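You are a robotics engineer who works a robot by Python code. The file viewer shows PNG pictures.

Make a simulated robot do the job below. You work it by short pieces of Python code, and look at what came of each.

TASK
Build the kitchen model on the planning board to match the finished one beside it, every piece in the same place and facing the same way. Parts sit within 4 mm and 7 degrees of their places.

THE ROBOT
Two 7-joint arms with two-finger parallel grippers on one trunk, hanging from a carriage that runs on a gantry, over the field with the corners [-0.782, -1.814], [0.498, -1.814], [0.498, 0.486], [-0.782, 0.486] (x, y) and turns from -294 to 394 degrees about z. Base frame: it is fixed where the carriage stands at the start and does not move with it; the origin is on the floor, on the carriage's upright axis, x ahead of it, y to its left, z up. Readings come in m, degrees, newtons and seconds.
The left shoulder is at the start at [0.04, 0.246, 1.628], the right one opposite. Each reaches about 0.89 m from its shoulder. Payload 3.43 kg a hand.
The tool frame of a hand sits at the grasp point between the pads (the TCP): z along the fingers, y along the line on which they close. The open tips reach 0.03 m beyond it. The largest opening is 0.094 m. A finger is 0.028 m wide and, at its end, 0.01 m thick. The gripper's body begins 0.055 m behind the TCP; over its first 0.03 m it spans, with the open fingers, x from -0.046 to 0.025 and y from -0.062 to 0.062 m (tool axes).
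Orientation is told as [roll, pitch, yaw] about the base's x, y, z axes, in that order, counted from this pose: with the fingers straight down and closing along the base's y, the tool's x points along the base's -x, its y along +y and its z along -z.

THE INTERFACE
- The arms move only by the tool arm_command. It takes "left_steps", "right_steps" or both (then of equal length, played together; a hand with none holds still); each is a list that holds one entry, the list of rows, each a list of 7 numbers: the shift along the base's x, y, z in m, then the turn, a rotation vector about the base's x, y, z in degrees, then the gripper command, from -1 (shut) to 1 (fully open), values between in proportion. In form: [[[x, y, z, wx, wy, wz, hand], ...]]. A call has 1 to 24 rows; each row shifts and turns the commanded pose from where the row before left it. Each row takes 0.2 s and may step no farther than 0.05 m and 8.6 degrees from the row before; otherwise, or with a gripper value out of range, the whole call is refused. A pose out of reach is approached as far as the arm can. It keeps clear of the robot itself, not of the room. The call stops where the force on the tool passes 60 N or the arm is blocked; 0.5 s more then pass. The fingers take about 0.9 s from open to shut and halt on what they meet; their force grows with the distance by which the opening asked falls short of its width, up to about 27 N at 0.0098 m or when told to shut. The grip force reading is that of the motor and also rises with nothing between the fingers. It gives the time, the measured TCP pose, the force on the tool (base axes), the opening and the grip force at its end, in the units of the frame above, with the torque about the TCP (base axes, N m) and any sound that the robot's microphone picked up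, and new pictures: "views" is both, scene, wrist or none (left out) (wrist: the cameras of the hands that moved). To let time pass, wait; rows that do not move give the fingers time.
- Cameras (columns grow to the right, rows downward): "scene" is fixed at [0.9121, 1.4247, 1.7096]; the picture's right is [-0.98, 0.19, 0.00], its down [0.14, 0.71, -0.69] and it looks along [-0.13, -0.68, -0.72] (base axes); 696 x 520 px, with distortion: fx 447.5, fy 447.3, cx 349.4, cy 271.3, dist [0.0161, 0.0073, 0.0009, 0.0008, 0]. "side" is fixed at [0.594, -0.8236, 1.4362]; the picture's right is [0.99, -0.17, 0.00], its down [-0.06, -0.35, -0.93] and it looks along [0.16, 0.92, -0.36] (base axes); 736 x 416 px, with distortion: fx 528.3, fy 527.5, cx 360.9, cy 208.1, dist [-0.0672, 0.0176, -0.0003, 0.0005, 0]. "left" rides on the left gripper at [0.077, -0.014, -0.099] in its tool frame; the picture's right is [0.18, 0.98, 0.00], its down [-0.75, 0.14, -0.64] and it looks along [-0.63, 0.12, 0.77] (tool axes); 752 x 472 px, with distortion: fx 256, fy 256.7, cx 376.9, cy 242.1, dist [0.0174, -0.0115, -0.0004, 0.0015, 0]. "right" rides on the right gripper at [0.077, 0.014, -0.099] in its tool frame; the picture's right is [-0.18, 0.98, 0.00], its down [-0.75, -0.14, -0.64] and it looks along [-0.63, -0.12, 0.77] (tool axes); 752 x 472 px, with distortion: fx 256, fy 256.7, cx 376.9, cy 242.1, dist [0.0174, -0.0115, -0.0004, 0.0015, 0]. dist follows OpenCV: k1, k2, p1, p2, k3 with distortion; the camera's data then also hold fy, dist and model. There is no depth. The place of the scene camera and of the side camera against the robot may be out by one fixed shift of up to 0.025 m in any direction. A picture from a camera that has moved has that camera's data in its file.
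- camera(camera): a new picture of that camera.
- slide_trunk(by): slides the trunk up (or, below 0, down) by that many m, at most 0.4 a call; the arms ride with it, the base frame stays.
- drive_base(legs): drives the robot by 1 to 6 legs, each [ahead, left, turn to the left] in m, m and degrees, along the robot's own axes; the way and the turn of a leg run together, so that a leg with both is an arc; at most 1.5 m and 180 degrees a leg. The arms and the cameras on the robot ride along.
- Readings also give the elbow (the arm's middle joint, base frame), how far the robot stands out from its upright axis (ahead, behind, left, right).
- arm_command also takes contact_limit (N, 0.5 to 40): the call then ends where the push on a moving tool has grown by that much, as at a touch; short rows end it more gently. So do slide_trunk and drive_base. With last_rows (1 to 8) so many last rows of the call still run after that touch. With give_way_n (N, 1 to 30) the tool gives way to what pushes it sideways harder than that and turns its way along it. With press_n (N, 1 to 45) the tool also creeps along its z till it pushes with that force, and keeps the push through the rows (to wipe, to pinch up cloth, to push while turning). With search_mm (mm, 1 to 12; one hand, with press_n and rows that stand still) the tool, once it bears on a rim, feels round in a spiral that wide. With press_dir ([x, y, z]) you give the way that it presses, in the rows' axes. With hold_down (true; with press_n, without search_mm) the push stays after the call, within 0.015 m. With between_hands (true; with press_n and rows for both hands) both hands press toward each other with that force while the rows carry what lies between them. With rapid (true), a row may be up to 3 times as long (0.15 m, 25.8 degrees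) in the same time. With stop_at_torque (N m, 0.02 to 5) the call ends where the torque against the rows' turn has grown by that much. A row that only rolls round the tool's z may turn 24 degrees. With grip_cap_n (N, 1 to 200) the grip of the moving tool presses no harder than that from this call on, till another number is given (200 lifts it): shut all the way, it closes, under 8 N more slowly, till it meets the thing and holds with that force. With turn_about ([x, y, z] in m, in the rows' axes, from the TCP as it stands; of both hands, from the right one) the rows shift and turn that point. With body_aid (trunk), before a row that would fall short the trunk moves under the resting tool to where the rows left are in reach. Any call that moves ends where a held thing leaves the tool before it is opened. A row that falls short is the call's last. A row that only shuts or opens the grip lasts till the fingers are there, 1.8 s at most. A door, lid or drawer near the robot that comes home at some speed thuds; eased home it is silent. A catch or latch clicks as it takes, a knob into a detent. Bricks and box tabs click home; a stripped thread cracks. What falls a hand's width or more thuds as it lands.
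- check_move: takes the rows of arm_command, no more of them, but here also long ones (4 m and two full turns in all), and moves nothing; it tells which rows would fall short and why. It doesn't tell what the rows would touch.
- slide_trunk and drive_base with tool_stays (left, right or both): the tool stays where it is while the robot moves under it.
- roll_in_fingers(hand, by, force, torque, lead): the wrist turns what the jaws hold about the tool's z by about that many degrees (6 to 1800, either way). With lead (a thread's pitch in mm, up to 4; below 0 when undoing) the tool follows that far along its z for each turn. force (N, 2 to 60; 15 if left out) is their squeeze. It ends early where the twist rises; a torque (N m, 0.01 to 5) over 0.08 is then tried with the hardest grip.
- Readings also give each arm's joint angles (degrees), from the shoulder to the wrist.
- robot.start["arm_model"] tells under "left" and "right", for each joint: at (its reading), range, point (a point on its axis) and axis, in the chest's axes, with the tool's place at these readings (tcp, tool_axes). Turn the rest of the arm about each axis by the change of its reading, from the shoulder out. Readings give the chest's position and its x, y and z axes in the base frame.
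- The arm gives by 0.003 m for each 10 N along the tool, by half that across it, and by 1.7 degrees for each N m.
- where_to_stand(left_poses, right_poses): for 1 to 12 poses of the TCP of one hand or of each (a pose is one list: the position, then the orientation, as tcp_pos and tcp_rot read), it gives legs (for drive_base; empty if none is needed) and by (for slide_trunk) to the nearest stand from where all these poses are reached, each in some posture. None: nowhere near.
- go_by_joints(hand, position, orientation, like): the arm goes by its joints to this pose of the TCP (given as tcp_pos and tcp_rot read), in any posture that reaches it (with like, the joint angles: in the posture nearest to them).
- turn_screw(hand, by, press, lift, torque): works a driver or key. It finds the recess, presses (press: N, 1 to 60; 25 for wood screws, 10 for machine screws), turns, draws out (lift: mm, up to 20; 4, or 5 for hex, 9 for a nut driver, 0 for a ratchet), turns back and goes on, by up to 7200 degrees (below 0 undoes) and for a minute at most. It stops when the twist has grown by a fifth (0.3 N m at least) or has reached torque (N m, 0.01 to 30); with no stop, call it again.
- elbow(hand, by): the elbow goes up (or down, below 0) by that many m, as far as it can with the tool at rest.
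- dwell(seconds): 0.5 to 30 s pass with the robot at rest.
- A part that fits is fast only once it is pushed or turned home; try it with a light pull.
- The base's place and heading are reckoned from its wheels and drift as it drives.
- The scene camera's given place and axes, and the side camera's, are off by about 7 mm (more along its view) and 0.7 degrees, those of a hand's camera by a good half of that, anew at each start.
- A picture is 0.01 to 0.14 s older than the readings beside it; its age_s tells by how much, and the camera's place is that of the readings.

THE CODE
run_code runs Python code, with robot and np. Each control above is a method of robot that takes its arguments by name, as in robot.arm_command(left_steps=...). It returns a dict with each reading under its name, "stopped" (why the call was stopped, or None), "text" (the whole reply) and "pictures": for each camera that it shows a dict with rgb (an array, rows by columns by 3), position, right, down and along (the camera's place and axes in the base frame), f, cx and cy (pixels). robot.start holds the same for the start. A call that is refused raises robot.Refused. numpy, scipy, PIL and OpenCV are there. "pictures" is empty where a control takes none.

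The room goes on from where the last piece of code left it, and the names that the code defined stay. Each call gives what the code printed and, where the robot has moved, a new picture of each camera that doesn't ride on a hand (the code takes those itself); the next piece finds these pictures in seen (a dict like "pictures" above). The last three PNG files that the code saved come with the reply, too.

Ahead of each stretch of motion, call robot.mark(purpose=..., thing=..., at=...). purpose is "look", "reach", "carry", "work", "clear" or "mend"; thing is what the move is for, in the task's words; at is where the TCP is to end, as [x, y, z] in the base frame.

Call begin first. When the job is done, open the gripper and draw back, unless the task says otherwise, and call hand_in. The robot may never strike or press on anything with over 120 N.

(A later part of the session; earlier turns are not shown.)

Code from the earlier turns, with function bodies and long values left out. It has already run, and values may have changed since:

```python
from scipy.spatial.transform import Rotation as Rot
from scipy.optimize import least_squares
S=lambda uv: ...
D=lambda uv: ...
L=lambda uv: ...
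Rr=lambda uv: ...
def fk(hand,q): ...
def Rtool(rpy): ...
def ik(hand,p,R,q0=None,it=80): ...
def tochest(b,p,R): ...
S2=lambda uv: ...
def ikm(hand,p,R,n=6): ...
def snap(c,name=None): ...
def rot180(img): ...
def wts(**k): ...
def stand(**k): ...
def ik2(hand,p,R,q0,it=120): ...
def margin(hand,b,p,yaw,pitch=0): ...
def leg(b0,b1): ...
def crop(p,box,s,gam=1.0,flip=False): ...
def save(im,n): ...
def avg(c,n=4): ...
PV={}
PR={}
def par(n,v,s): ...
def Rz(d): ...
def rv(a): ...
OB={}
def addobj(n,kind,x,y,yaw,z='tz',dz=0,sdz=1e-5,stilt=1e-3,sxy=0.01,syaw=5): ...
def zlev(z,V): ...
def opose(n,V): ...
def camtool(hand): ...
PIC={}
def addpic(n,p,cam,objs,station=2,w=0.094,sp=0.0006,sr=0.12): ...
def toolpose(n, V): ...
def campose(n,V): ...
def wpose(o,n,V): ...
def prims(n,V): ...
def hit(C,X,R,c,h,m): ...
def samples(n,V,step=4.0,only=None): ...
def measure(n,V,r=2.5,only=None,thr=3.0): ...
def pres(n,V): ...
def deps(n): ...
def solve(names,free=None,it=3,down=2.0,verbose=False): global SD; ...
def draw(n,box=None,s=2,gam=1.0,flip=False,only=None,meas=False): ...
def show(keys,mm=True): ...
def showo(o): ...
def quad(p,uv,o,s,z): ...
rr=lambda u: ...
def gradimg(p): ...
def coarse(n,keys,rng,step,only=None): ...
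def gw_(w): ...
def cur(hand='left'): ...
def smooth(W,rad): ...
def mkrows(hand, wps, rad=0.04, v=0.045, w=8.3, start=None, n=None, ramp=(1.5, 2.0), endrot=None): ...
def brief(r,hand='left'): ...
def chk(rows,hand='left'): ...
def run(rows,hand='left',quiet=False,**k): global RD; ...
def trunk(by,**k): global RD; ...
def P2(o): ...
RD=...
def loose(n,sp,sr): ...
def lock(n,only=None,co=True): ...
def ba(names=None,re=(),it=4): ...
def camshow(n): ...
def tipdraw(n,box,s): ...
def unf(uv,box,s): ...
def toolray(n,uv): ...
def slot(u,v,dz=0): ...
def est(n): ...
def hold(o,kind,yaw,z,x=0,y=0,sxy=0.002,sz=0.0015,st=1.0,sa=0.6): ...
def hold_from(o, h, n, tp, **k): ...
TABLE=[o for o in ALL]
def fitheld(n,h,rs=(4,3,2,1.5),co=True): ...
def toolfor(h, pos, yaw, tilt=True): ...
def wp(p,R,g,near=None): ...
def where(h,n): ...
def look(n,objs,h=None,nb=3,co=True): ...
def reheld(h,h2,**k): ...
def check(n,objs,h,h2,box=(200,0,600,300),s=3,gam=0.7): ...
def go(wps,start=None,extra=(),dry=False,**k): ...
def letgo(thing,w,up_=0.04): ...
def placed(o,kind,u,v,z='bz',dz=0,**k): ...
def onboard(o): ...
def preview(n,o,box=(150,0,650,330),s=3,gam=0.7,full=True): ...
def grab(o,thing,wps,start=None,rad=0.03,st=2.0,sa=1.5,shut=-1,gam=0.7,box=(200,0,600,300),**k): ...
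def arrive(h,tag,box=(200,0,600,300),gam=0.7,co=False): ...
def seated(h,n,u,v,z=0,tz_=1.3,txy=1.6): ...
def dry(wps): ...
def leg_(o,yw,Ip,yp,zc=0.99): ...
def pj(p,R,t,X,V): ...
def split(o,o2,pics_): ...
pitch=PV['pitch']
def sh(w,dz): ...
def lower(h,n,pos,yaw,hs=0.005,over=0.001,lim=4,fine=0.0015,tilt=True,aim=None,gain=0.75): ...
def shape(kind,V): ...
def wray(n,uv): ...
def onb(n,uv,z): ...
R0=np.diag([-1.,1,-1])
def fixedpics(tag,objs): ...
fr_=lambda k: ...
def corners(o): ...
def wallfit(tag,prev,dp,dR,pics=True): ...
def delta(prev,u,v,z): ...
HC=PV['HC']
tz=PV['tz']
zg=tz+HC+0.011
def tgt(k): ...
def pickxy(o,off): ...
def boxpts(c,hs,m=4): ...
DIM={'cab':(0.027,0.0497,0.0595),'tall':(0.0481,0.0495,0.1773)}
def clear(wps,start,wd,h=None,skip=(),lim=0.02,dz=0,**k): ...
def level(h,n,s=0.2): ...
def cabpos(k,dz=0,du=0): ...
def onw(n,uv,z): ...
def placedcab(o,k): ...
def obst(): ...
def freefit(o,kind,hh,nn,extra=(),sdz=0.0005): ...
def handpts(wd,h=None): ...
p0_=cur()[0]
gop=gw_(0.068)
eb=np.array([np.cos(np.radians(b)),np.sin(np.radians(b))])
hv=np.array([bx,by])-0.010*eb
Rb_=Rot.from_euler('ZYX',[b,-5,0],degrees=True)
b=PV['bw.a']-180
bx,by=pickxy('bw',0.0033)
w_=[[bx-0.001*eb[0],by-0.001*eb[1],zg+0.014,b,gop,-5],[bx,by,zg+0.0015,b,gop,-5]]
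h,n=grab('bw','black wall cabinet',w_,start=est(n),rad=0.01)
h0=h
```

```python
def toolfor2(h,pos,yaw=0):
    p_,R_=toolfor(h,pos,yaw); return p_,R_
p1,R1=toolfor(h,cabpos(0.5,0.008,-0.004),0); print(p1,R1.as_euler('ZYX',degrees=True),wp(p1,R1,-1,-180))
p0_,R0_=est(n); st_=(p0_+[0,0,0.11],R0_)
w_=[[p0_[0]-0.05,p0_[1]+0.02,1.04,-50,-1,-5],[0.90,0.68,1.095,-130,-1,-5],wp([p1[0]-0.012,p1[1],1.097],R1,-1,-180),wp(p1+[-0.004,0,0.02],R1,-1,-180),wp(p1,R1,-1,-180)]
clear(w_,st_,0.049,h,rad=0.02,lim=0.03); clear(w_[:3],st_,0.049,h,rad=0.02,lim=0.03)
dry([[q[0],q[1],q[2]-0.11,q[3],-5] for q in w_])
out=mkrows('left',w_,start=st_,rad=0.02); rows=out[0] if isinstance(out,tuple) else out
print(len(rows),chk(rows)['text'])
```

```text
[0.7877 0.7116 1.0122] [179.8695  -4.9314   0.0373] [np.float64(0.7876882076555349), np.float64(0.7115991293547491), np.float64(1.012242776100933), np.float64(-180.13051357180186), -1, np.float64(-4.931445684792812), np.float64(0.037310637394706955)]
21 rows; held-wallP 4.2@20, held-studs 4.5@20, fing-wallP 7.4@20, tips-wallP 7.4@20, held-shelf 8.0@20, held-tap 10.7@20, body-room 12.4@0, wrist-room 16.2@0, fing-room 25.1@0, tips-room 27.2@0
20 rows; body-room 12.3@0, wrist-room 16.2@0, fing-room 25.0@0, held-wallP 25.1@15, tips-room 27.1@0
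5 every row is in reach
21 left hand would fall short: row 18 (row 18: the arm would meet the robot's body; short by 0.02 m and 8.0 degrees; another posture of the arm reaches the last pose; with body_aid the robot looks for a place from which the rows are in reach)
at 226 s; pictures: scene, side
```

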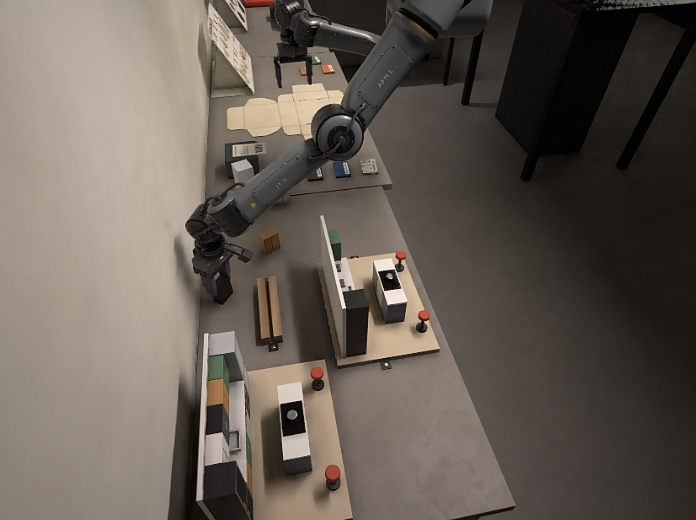

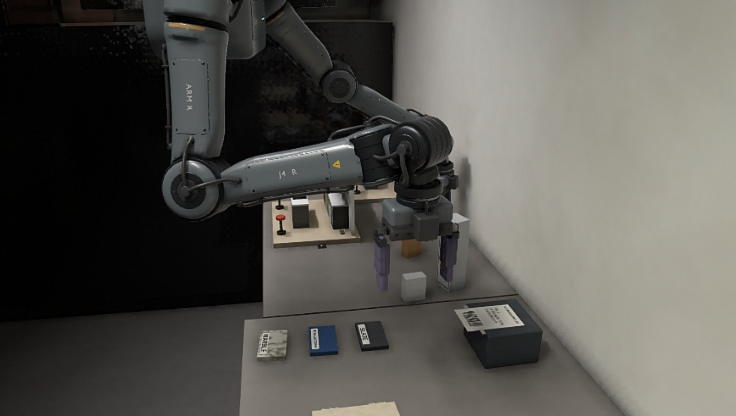

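```python
st_=(p0_+[0,0,0.122],R0_)
for zc,pt_,dx in((1.088,-5,0.009),(1.088,0,0.013),(1.086,2,0.016)):
    w_=[[p0_[0]-0.05,p0_[1]+0.02,1.045,-50,-1,-4],[0.89,0.69,zc+0.002,-140,-1,pt_],[p1[0]-dx,p1[1],zc,-180,-1,pt_],wp(p1+[-0.004,0,0.02],R1,-1,-180),wp(p1,R1,-1,-180)]
    clear(w_[:3]+[[p1[0]-dx*0.7,p1[1],1.06,-180,-1,(pt_-5)/2]],st_,0.049,h,rad=0.02,lim=0.025)
    out=mkrows('left',w_,start=st_,rad=0.02); rows=out[0] if isinstance(out,tuple) else out
    print(len(rows),chk(rows)['text'])
```

```text
20 rows; held-wallP 9.2@18, body-room 12.3@0, wrist-room 16.1@0
21 every row is in reach
20 rows; held-wallP 8.6@18, body-room 12.3@0, wrist-room 16.1@0
21 every row is in reach
20 rows; held-wallP 9.0@18, body-room 12.3@0, wrist-room 16.1@0
21 every row is in reach
at 226 s; pictures: scene, side
```

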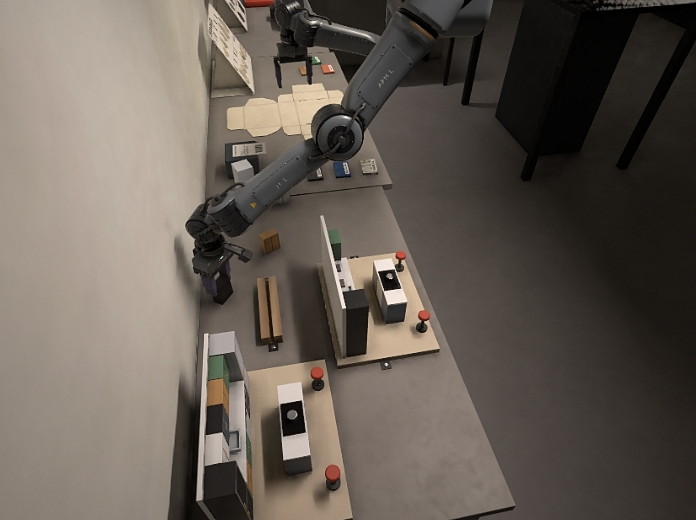

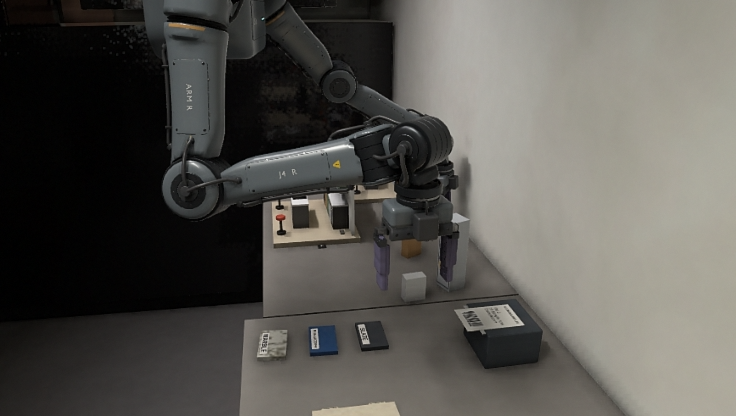

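```python
ok=None
for zc,pt_,dx in((1.091,0,0.024),(1.089,2,0.026),(1.088,0,0.020)):
    w_=[[p0_[0]-0.05,p0_[1]+0.02,1.045,-50,-1,-4],[0.88,0.695,zc+0.002,-148,-1,pt_],[p1[0]-dx,p1[1],zc,-180,-1,pt_],wp(p1+[-0.007,0,0.018],R1,-1,-180),wp(p1,R1,-1,-180)]
    clear(w_[:3]+[[p1[0]-dx*0.8,p1[1],1.06,-180,-1,(pt_*0.6-2)]],st_,0.049,h,rad=0.02,lim=0.025,v=0.04)
    out=mkrows('left',w_,start=st_,rad=0.02,v=0.04); rows=out[0] if isinstance(out,tuple) else out
    t_=chk(rows)['text']; print(len(rows),t_)
    if 'every row' in t_: ok=w_; break
assert ok
robot.mark(purpose='carry',thing='black wall cabinet',at=[float(x) for x in toolfor(h,cabpos(0.5),0)[0]])
trunk(0.122)
r=go(ok,start=st_,rad=0.02,v=0.04)
h,n=arrive(h,'bw',box=(0,0,752,472))
save(draw(n,box=(0,0,752,472),s=2,flip=True,gam=0.7),'b.png')
```

```text
20 rows; body-room 12.3@0, wrist-room 16.1@0, held-wallP 17.5@18
22 every row is in reach
t 228.3 pos [1.0924, 0.5779, 0.9928] rot [-0.1, -5.1, -35.1] F [-0.3, -0.1, 0.9] T [0.02, -0.02, 0.0] w 0.049 26.6 q [33.9, 13.8, -1.1, 29.6, -28.2, -56.5, -11.0] trunk 0.003 stop None
t 233.1 pos [0.7889, 0.7101, 1.0124] rot [0.1, -5.1, 179.8] F [0.4, 0.2, -0.7] T [0.02, -0.01, 0.01] w 0.049 26.8 q [-8.6, 58.6, -26.6, 88.1, -58.3, -29.7, -88.4] trunk 0.003 stop None
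  > left joints allow a turn about the tool's z of: [90.0, -360.0]
bwH15p.x=-8.62±0.69 bwH15p.y=1.74±0.79 bwH15p.z=-71.74±0.53 bwH15p.a=180.15±0.59 bwH15p.rx=0.59±0.79 bwH15p.ry=5.45±0.40
piece on board [  8.6843  21.8307 123.0257] [-0.2279  0.1152 -0.4954]
at 233 s; pictures: scene, side, b.png
```

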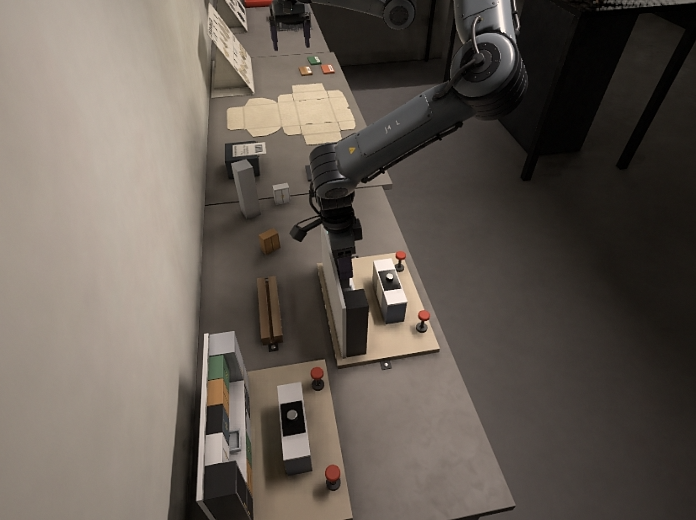

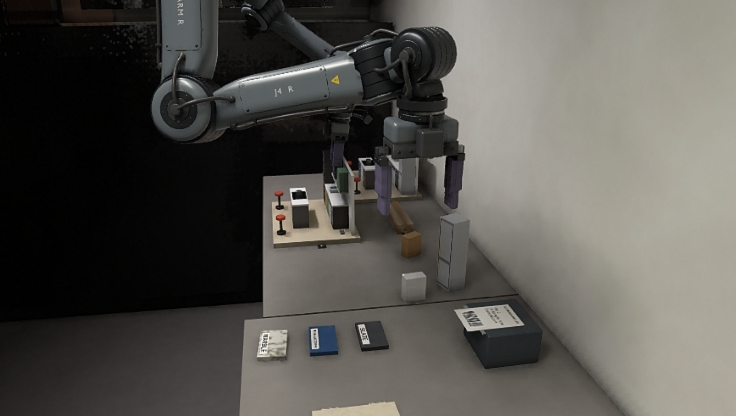

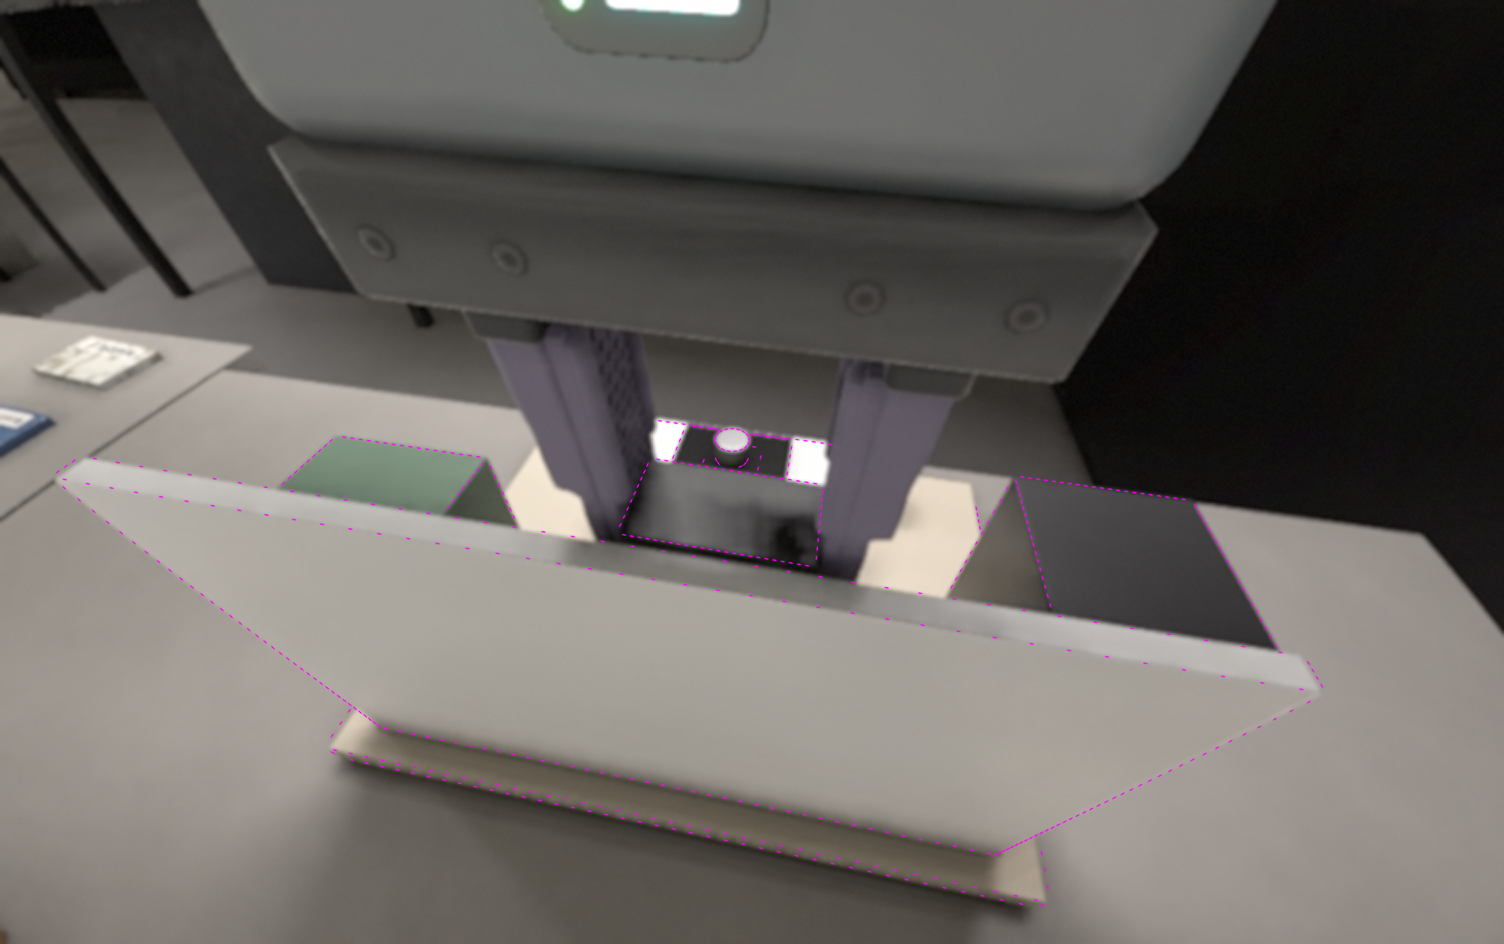

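```python
for s_,sg in(('x',0.0002),('y',0.0002),('z',0.0002),('a',0.15),('rx',0.1),('ry',0.12)): PV[f'{h}.{s_}']=PV[f'{h0}.{s_}']; PR[f'{h}.{s_}']=(PV[f'{h0}.{s_}'],sg)
def nowall(tag):
    """a fresh copy of the wall for this picture, to see whether it has shifted"""
    o='wall_'+tag; OB[o]=dict(OB['wallP'])
    for s_,sg in(('x',.0005),('y',.0004),('z',.0002),('a',.15),('rx',.05),('ry',.4)): PV[f'{o}.{s_}']=PV[f'wallP.{s_}']; PR[f'{o}.{s_}']=(PV[f'wallP.{s_}'],sg)
    return o
o=nowall('bw'); PIC[n]['objs']=[o if x=='wallP' else x for x in PIC[n]['objs']]
for r_ in(2,1.5,1.2):
    measure(n,PV,r_,thr=2.0); solve([n],free=lambda k:k.split('.')[0] in[n,h,o,'gwP','paP'],down=1.5)
showo(h); print(where(h,n)); onboard(o); corners(o); onboard('gwP'); onboard('paP')
print(est(n)[0],est(n)[1].as_euler('ZYX',degrees=True))
save(draw(n,box=(200,130,560,280),s=4,flip=True,gam=0.7),'b.png')
```

```text
bwH15p.x=-8.49±0.13 bwH15p.y=0.64±0.14 bwH15p.z=-71.40±0.16 bwH15p.a=180.06±0.13 bwH15p.rx=-0.09±0.09 bwH15p.ry=5.11±0.10
(array([  8.0213,  22.6424, 123.5547]), array([-0.1451,  0.2138, -0.2   ]))
wall_bw [ 29.01  -0.73 -16.74] [-0.01 -0.27  0.02]
-1 0 [  28.97 -153.77  -16.8 ]
-1 0.1993177016235443 [  28.05 -153.86  182.52]
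1 0 [ 29.05 152.32 -16.67]
1 0.1993177016235443 [ 28.13 152.24 182.64]
gwP [ 10.25 -78.02 116.1 ] [ 0.42 -0.18 -0.42]
paP [ -0.65 127.77   0.  ] [0.31 0.   0.  ]
[0.7893 0.7103 1.012 ] [179.7957  -5.3211   0.29  ]
at 233 s; pictures: b.png
```

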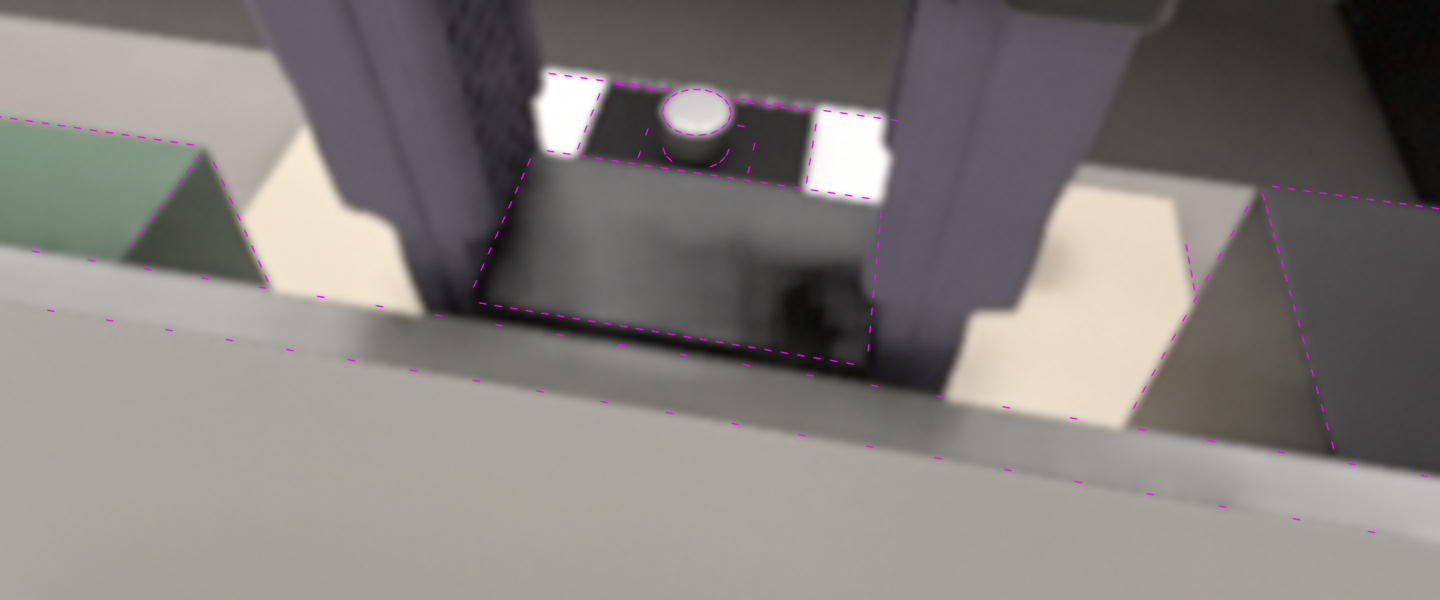

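```python
PV[h+'.y']=0.0004; PR[h+'.y']=(0.0004,0.0001)
T_=slot(0.0104,0.0245,0.1157)
r=lower(h,n,T_,0,hs=0.0055,over=0.0016,lim=3,aim=(p1,R1))
def recheck(tag,h,box=(200,130,560,280)):
    nn=tag; o=nowall(tag); look(nn,[o if x=='wallP' else x for x in TABLE],h)
    for r_ in(2,1.5,1.2):
        measure(nn,PV,r_,thr=2.0); solve([nn],free=lambda k:k.split('.')[0] in[nn,o],down=1.5)
    print('piece',where(h,nn)); onboard(o); print('tool',est(nn)[0],est(nn)[1].as_euler('ZYX',degrees=True))
    Rw_,tw_=opose(o,PV); Rh_,th_=wpose(h,nn,PV); rel=(Rw_.T@(th_-tw_)-[PV['fsx'],0,PV['fz']])*1000
    print('against the shelf studs: du %.2f  v/pitch %.3f dv %.2f dz %.2f'%(rel[0],rel[1]/pitch/1000,rel[1]-(np.floor(rel[1]/pitch/1000)+.5)*pitch*1000,rel[2]))
    save(draw(nn,box=box,s=4,flip=True,gam=0.7),'b.png'); return nn,o
n2,o2=recheck('q_bw',h)
```

```text
correction [ 2.5169  1.0362 -2.3586] [ 0.137  -0.1165  0.1101] seat z 1.0042 rows 7
t 235.1 pos [0.7912, 0.7106, 1.0036] rot [-0.3, -4.9, 179.7] F [-0.8, -1.0, 0.3] T [-0.01, 0.01, 0.01] w 0.049 26.6 q [-7.7, 57.5, -27.4, 86.2, -57.5, -30.3, -89.7] trunk 0.003 stop stopped in row 7 (left hand): the force on the tool changed by as much as was asked; the commanded pose now lies on the row's line, as far along as the tool got
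  > left joints allow a turn about the tool's z of: [90.0, -360.0]
  > stopped in row 7 (left hand): the force on the tool changed by as much as was asked; the commanded pose now lies on the row's line, as far along as the tool got
piece (array([  9.6549,  24.9242, 115.4172]), array([-0.1206,  0.0563,  0.2122]))
wall_q_bw [ 29.16  -0.82 -16.79] [-0.06 -0.23  0.01]
tool [0.7908 0.7118 1.0039] [179.857   -5.164   -0.1241]
against the shelf studs: du -1.24  v/pitch 0.504 dv 0.20 dz -0.28
at 235 s; pictures: scene, side, b.png
```

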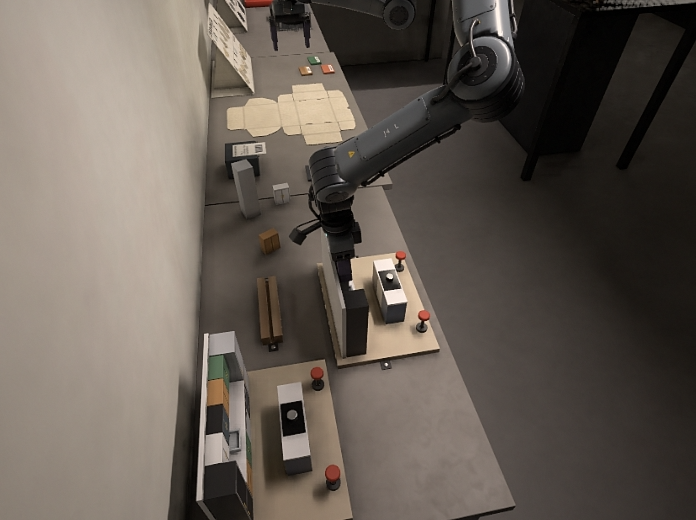

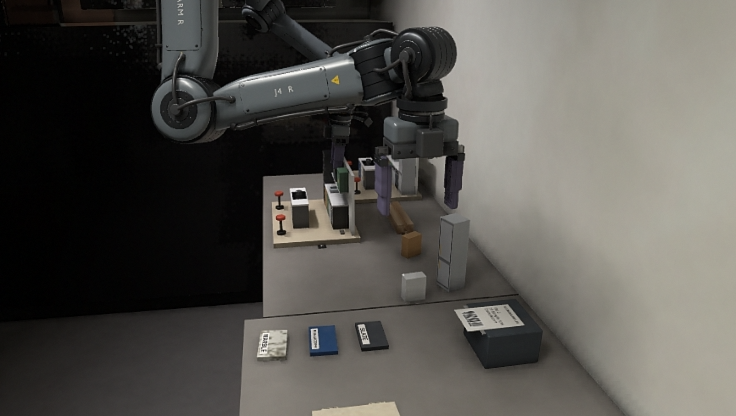

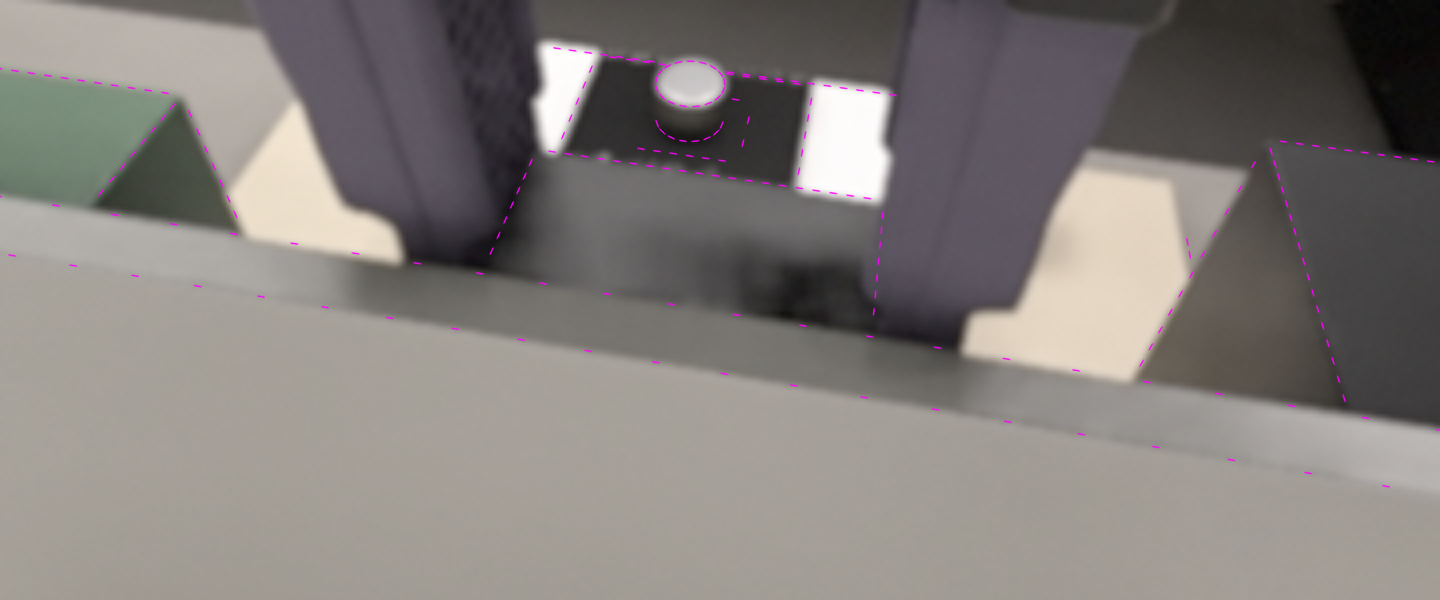

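```python
p0_=cur()[0]
for r_ in(2,1.5):
    measure('a_bw',PV,r_); solve(['a_bw','a_gw','a_pa'],free=lambda k:k.split('.')[0] in['ow'],down=1.5)
showo('ow')
zg2=tz+HC+0.030-0.0047
a=PV['ow.a']; gx,gy=pickxy('ow',0.0040); gop=gw_(0.066)
placedcab('bw',0.5)
w_=[[p0_[0]-0.002,p0_[1],1.056,-180,gw_(0.064),-4],[0.88,0.57,1.056,-115,gop,0],[gx-0.003,gy+0.008,zg2+0.07,a,gop],[gx,gy,zg2+0.018,a,gop]]
clear(w_,None,0.064,rad=0.02,lim=0.03); go(w_,rad=0.02,dry=True)
out=mkrows('left',w_,rad=0.02); rows=out[0] if isinstance(out,tuple) else out
assert 'every row' in chk(rows)['text']
robot.mark(purpose='clear',thing='black wall cabinet',at=[float(p0_[0]),float(p0_[1]),1.056])
r=run([[0,0,0,0,0,0,gw_(0.064)]],quiet=True)
robot.mark(purpose='reach',thing='orange wall cabinet',at=[float(gx),float(gy),float(zg2)])
r=go(w_,rad=0.02)
n='a_ow'; look(n,TABLE)
for r_ in(3,2,1.5):
    measure(n,PV,r_); solve([n],free=lambda k:k.split('.')[0] in['ow'],down=1.5)
showo('ow'); print(est(n)[0],est(n)[1].as_euler('ZYX',degrees=True))
save(draw(n,box=(0,0,752,472),s=2,flip=True,gam=0.7),'a.png')
```

```text
ow.x=953.40±0.05 ow.y=415.85±0.06 ow.a=-62.56±0.13
18 rows; fing-wallP 3.8@0, tips-wallP 3.8@0, fing-bwP 5.8@0, tips-bwP 6.6@0, tips-ow 15.0@17, fing-gwP 28.7@0
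18 every row is in reach
t 239.8 pos [0.9515, 0.4195, 0.9028] rot [0.0, 0.0, -62.4] F [0.2, -0.7, -0.6] T [0.03, 0.02, -0.01] w 0.0648 0.1 q [22.7, 10.0, -36.3, 40.7, -33.0, -49.2, 1.4] trunk 0.003 stop None
  > left joints allow a turn about the tool's z of: [260.0, -150.0]
ow.x=953.40±0.09 ow.y=415.85±0.07 ow.a=-62.57±0.29
[0.9509 0.4194 0.9031] [-62.3856   0.6012  -0.0632]
at 240 s; pictures: scene, side, a.png
```

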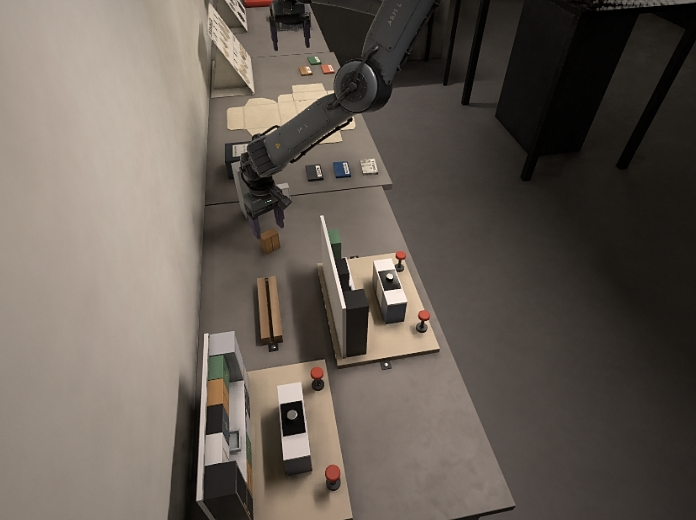

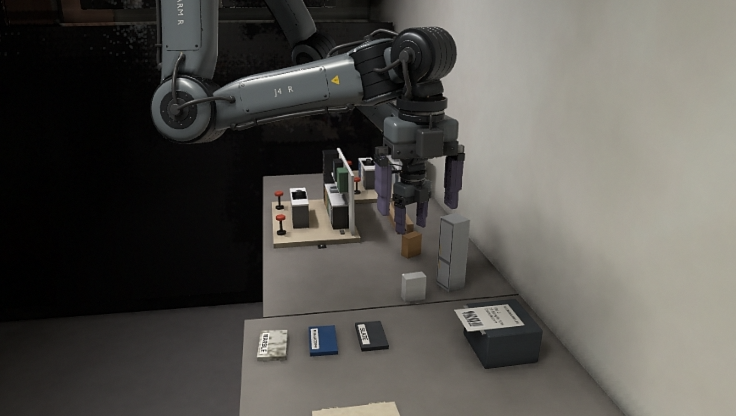

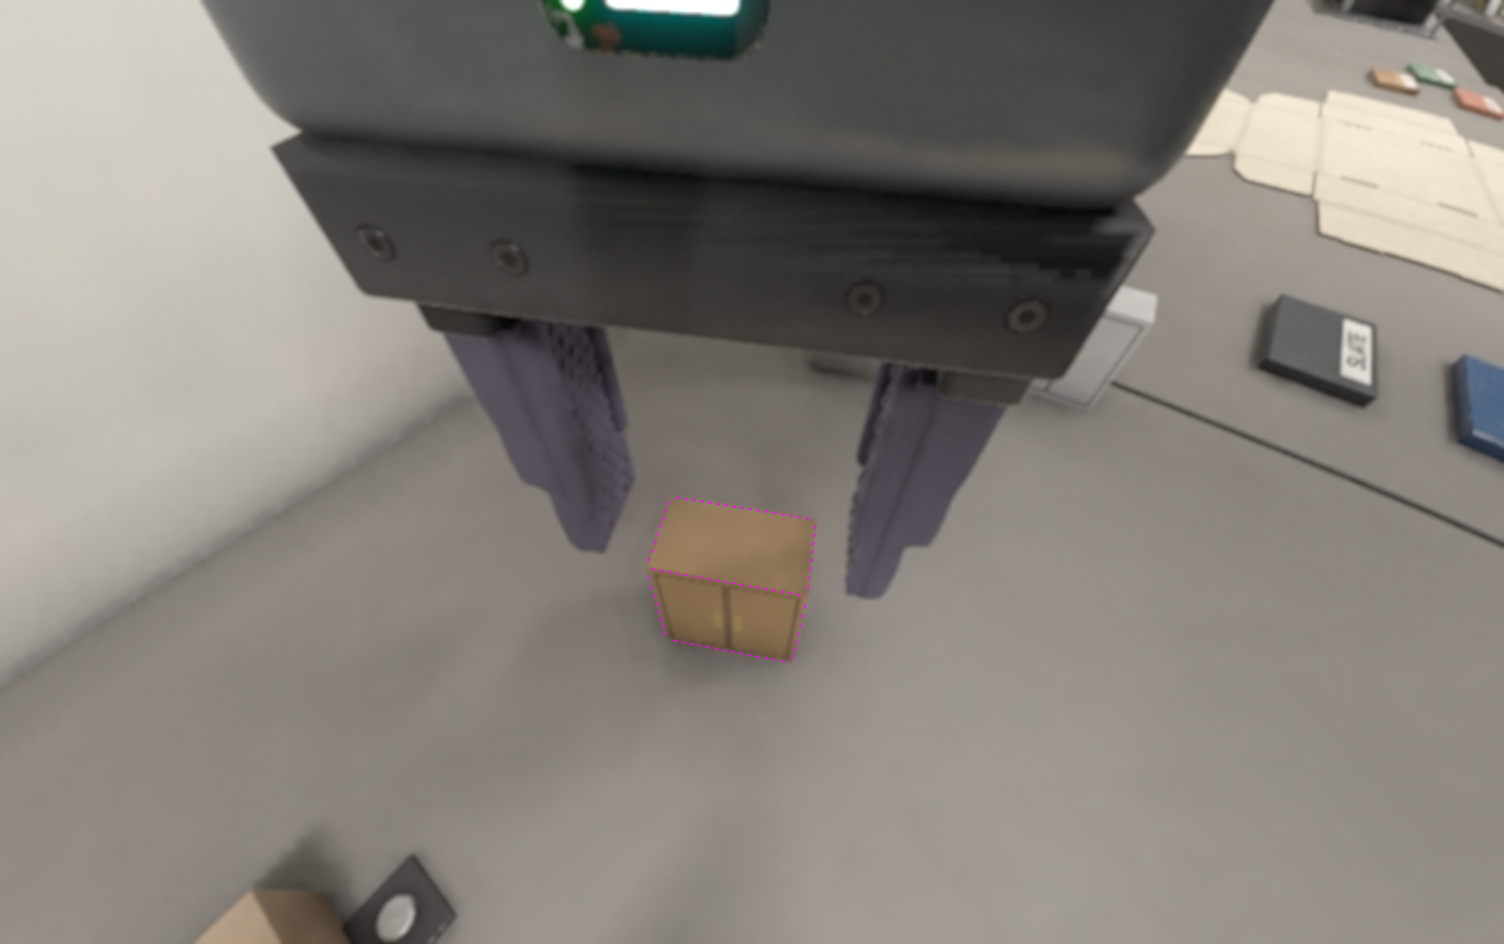

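```python
pe,Re=est(n); pc,Rc=cur(); a=PV['ow.a']; gx,gy=pickxy('ow',0.0040)
st_=(np.array([(pe[0]+pc[0])/2,(pe[1]+pc[1])/2,(pe[2]+pc[2])/2]),Rc)
h,n=grab('ow','orange wall cabinet',[[gx,gy,zg2+0.007,a,gop],[gx,gy,zg2-0.0003,a,gop]],start=st_,rad=0.005)
h0=h; print(est(n)[0],est(n)[1].as_euler('ZYX',degrees=True))
level(h,n,0.12)
save(draw(n,box=(270,100,480,250),s=6,flip=True,gam=0.7),'b.png')
```

```text
t 241.7 pos [0.95, 0.4189, 0.8859] rot [0.0, 0.1, -62.5] F [-1.2, -0.5, 4.8] T [0.02, 0.06, 0.0] w 0.0486 27.2 q [25.1, 7.3, -37.4, 32.4, -29.5, -45.0, -2.1] trunk 0.003 stop None
  > left joints allow a turn about the tool's z of: [260.0, -160.0]
owH16.x=4.45±0.24 owH16.y=1.34±0.34 owH16.z=-83.84±0.51 owH16.a=-0.15±0.36 owH16.rx=-0.24±0.41 owH16.ry=-1.52±0.17
[0.949  0.4198 0.8873] [-62.9362   0.1142   0.0726]
owH16.x=5.03±0.17 owH16.y=1.08±0.35 owH16.z=-86.72±0.28 owH16.a=-0.30±0.42 owH16.rx=-0.50±0.44 owH16.ry=-0.37±0.10
at 242 s; pictures: scene, side, b.png
```

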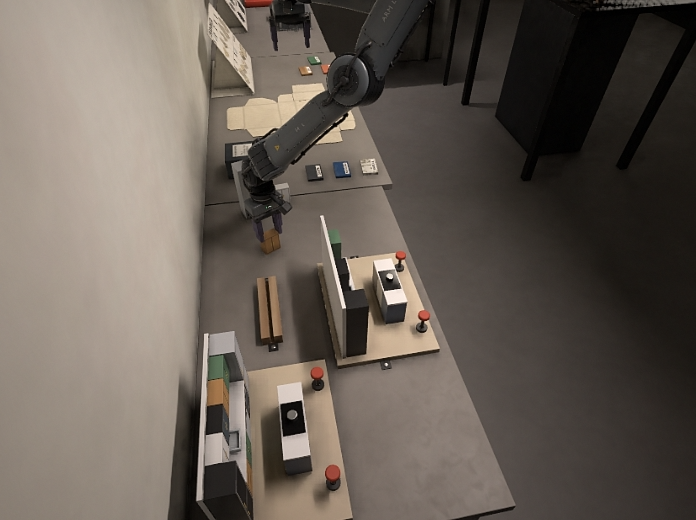

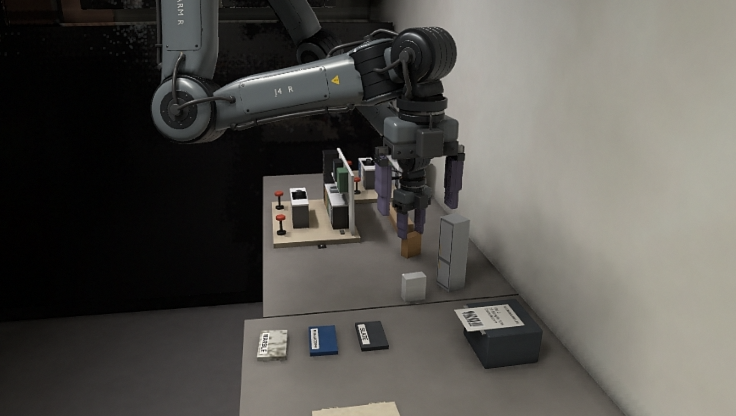

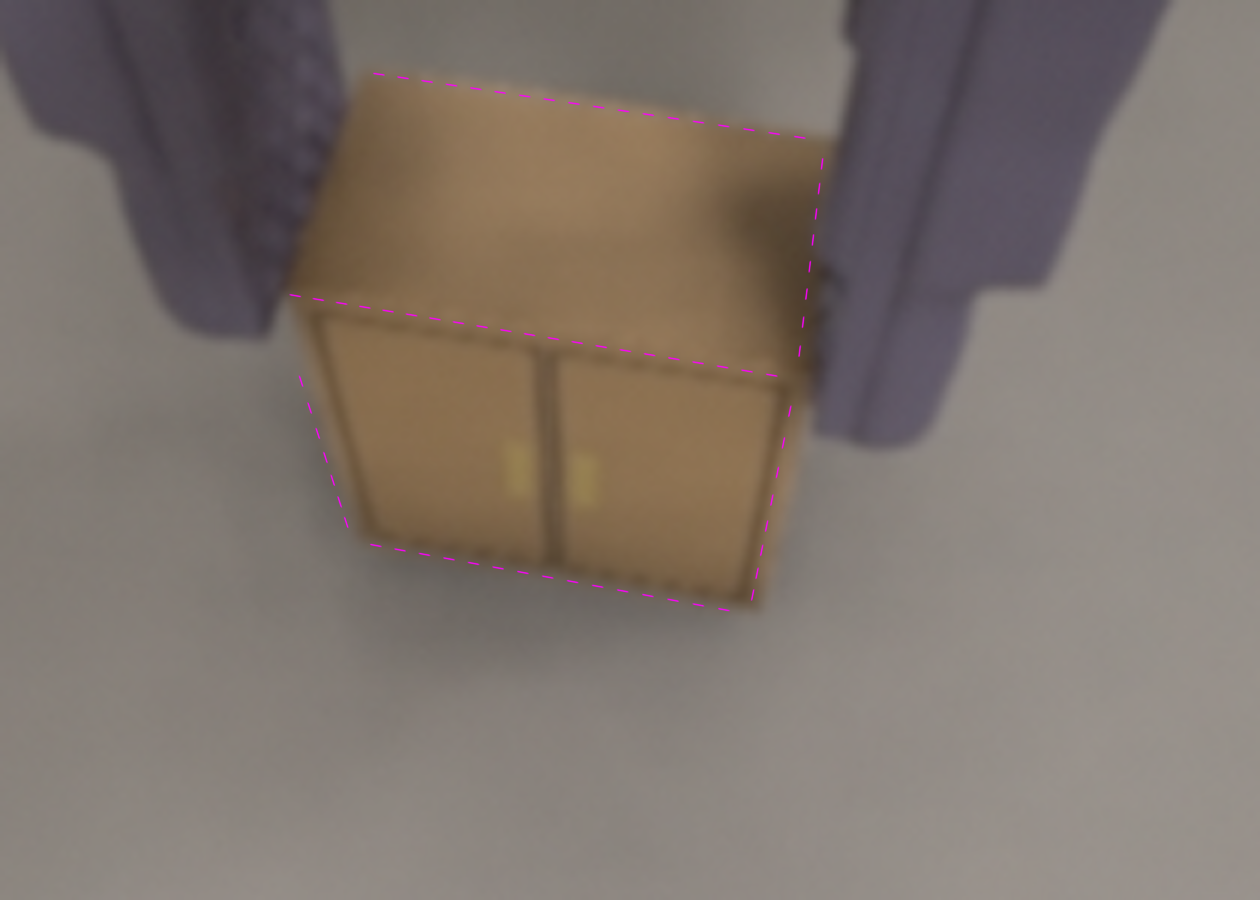

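```python
print(toolray(n,(376,242)))
def pnp(n,pts,box,s,dims=(0.027,0.0497,0.0595),x0=(4,0,-85,0,0,0),pri=(5,1,1.5,0.3,0.3,1.0)):
    """pts: {(sx,sy,sz): picture point}; held pose in the upright tool frame, mm and degrees"""
    rays={k:toolray(n,unf(uv,box,s)) for k,uv in pts.items()}
    def res(q):
        Rm=Rot.from_euler('xyz',[q[4],q[5],0],degrees=True)*Rot.from_euler('z',q[3],degrees=True); out=[]
        for k,(C,d) in rays.items():
            X=Rm.apply([k[0]*dims[0]/2,k[1]*dims[1]/2,k[2]*dims[2]])+q[:3]/1000; v=X-C; e=np.cross(v/np.linalg.norm(v),d/np.linalg.norm(d))*256/0.35
            out+=list(e)
        return np.r_[out,(q-np.array(x0))/np.array(pri)]
    s_=least_squares(res,np.array(x0,float)); sd=np.sqrt(np.diag(np.linalg.inv(s_.jac.T@s_.jac)))
    print('x y z a rx ry',np.round(s_.x,2),'+-',np.round(sd,2),'rms px',round(np.sqrt(np.mean(s_.fun[:-6]**2)*1.5)*0.35,2)); return s_.x
B_=(270,100,480,250)
q=pnp(n,{(1,1,1):(362,70),(1,-1,1):(838,138),(-1,1,1):(287,290),(-1,-1,1):(815,380),(-1,1,0):(357,540),(-1,-1,0):(760,609)},B_,6)
save(crop(PIC[n],(290,120,460,230),8,gam=0.7,flip=True),'b.png')
print(RD['text'])
```

```text
(array([ 0.0772, -0.0167, -0.0981]), array([-0.6336,  0.0969,  0.7676]))
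x y z a rx ry [ 24.87  -0.58  68.75   2.48  -4.32 -87.88] +- [0.3  0.15 0.63 0.23 0.15 0.31] rms px 18.26
t: 241.7
left_tcp_pos: [0.95, 0.4189, 0.8859]
left_tcp_rot: [0.0, 0.1, -62.5]
left_ft_force: [-1.2, -0.5, 4.8]
left_ft_torque: [0.02, 0.06, 0.0]
left_grip_width: 0.0486
left_grip_force: 27.2
left_joint angles: [25.1, 7.3, -37.4, 32.4, -29.5, -45.0, -2.1]
left_elbow: [0.7269, 0.5295, 1.3315]
right_tcp_pos: [0.8, -0.1497, 1.1861]
right_tcp_rot: [0.2, 0.1, -85.0]
right_ft_force: [0.1, -0.1, -0.3]
right_ft_torque: [0.01, -0.02, -0.02]
right_grip_width: 0.094
right_grip_force: 0.2
right_joint angles: [-9.2, 10.1, 11.5, 115.3, 33.9, -111.3, 37.2]
right_elbow: [0.4765, -0.0285, 1.2914]
left joints allow a turn about the tool's z of: [260.0, -160.0]
trunk travel left (down, up): [-0.778, 0.003]
robot x, y, heading: [0.4915, 0.2816, -5.8]
stands out: [0.494, 0.094, 0.347, 0.452]
chest position: [0.4941, 0.2815, 1.625]
chest axes: [[0.9948, -0.1021, 0.0], [0.1021, 0.9948, 0.0001], [0.0, -0.0001, 1.0]]
stops so far: 2
at 242 s; pictures: b.png
```

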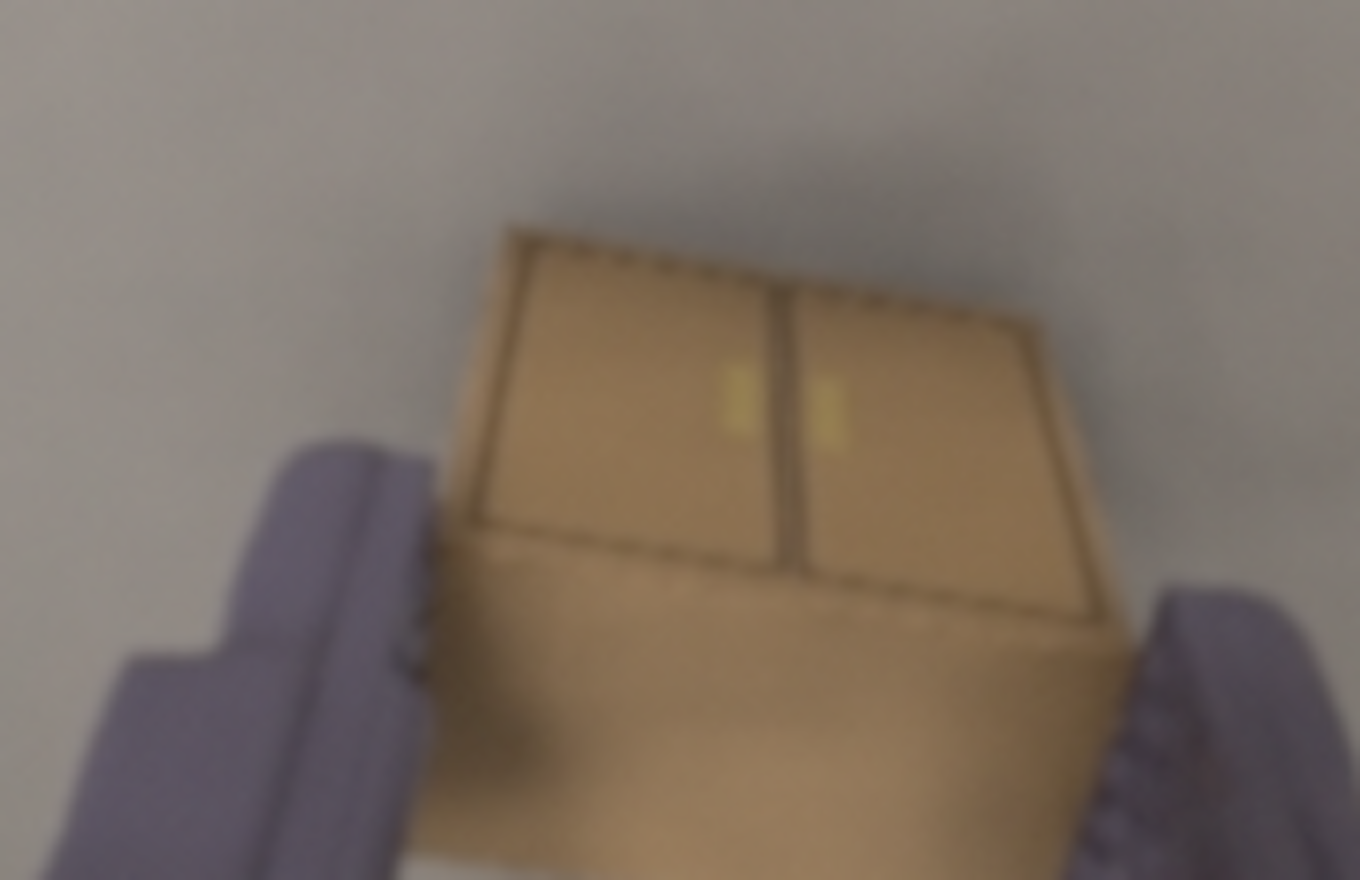

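```python
def pnp(n,pts,box,s,dims=(0.027,0.0497,0.0595),x0=(4,0,-85,0,0,0),pri=(5,1,1.5,0.3,0.3,1.0)):
    rays={k:[R0@v for v in toolray(n,unf(uv,box,s))] for k,uv in pts.items()}
    def res(q):
        Rm=Rot.from_euler('xyz',[q[4],q[5],0],degrees=True)*Rot.from_euler('z',q[3],degrees=True); out=[]
        for k,(C,d) in rays.items():
            X=Rm.apply([k[0]*dims[0]/2,k[1]*dims[1]/2,k[2]*dims[2]])+q[:3]/1000; v=X-C; e=np.cross(v/np.linalg.norm(v),d/np.linalg.norm(d))*256/0.35
            out+=list(e)
        return np.r_[out,(q-np.array(x0))/np.array(pri)]
    s_=least_squares(res,np.array(x0,float)); sd=np.sqrt(np.diag(np.linalg.inv(s_.jac.T@s_.jac)))
    print('x y z a rx ry',np.round(s_.x,2),'+-',np.round(sd,2),'rms px',round(np.sqrt(np.mean(s_.fun[:-6]**2)*1.5)*0.35,2)); return s_.x
P_={(1,1,1):(362,70),(1,-1,1):(838,138),(-1,1,1):(287,290),(-1,-1,1):(815,380),(-1,1,0):(357,540),(-1,-1,0):(760,609)}
q=pnp(n,P_,B_,6); q=pnp(n,P_,B_,6,pri=(5,1,.4,.3,.3,.2),x0=(4,0,-85.2,0,0,0))
def sethold(h,q,sg=(.3,.3,.3,.2,.2,.2)):
    for s_,v_,g_ in zip(('x','y','z','a','rx','ry'),q,sg):
        f_=0.001 if s_ in'xyz' else 1; PV[f'{h}.{s_}']=v_*f_; PR[f'{h}.{s_}']=(v_*f_,g_*f_)
sethold(h,q)
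save(draw(n,box=B_,s=6,flip=True,gam=0.7),'b.png')
# the carry
def gap(hs): return toolfor(h,cabpos(-0.5,hs),0)
p1,R1=toolfor(h,cabpos(-0.5,0.0085,-0.033),0); print(p1,R1.as_euler('ZYX',degrees=True))
pc,Rc=cur()
w_=[[pc[0],pc[1],pc[2]+0.05,a,-1],[0.76,0.462,p1[2]+0.006,-10,-1],wp([p1[0]-0.008,p1[1]-0.03,p1[2]+0.003],R1,-1,0),wp(p1,R1,-1,0)]
clear(w_,None,0.049,h,rad=0.035,lim=0.03,v=0.04); go(w_,rad=0.035,v=0.04,dry=True)
```

```text
x y z a rx ry [  5.12  -0.02 -86.89   0.22  -0.06  -0.54] +- [0.27 0.17 0.43 0.19 0.17 0.24] rms px 0.23
x y z a rx ry [  4.53  -0.12 -86.15   0.2   -0.07  -0.29] +- [0.21 0.16 0.29 0.19 0.17 0.15] rms px 0.35
[0.7571 0.6601 1.027 ] [-0.202   0.2947  0.0731]
14 rows; held-gwP 5.0@13, held-bwP 6.2@13, tips-gwP 10.0@13, held-shelf 10.3@13, tips-bwP 11.0@13, held-tap 13.3@13, held-studs 13.7@13, fing-gwP 25.3@13, fing-bwP 26.0@13, tips-wallP 29.6@8
14 every row is in reach
at 242 s; pictures: scene, side, b.png
```

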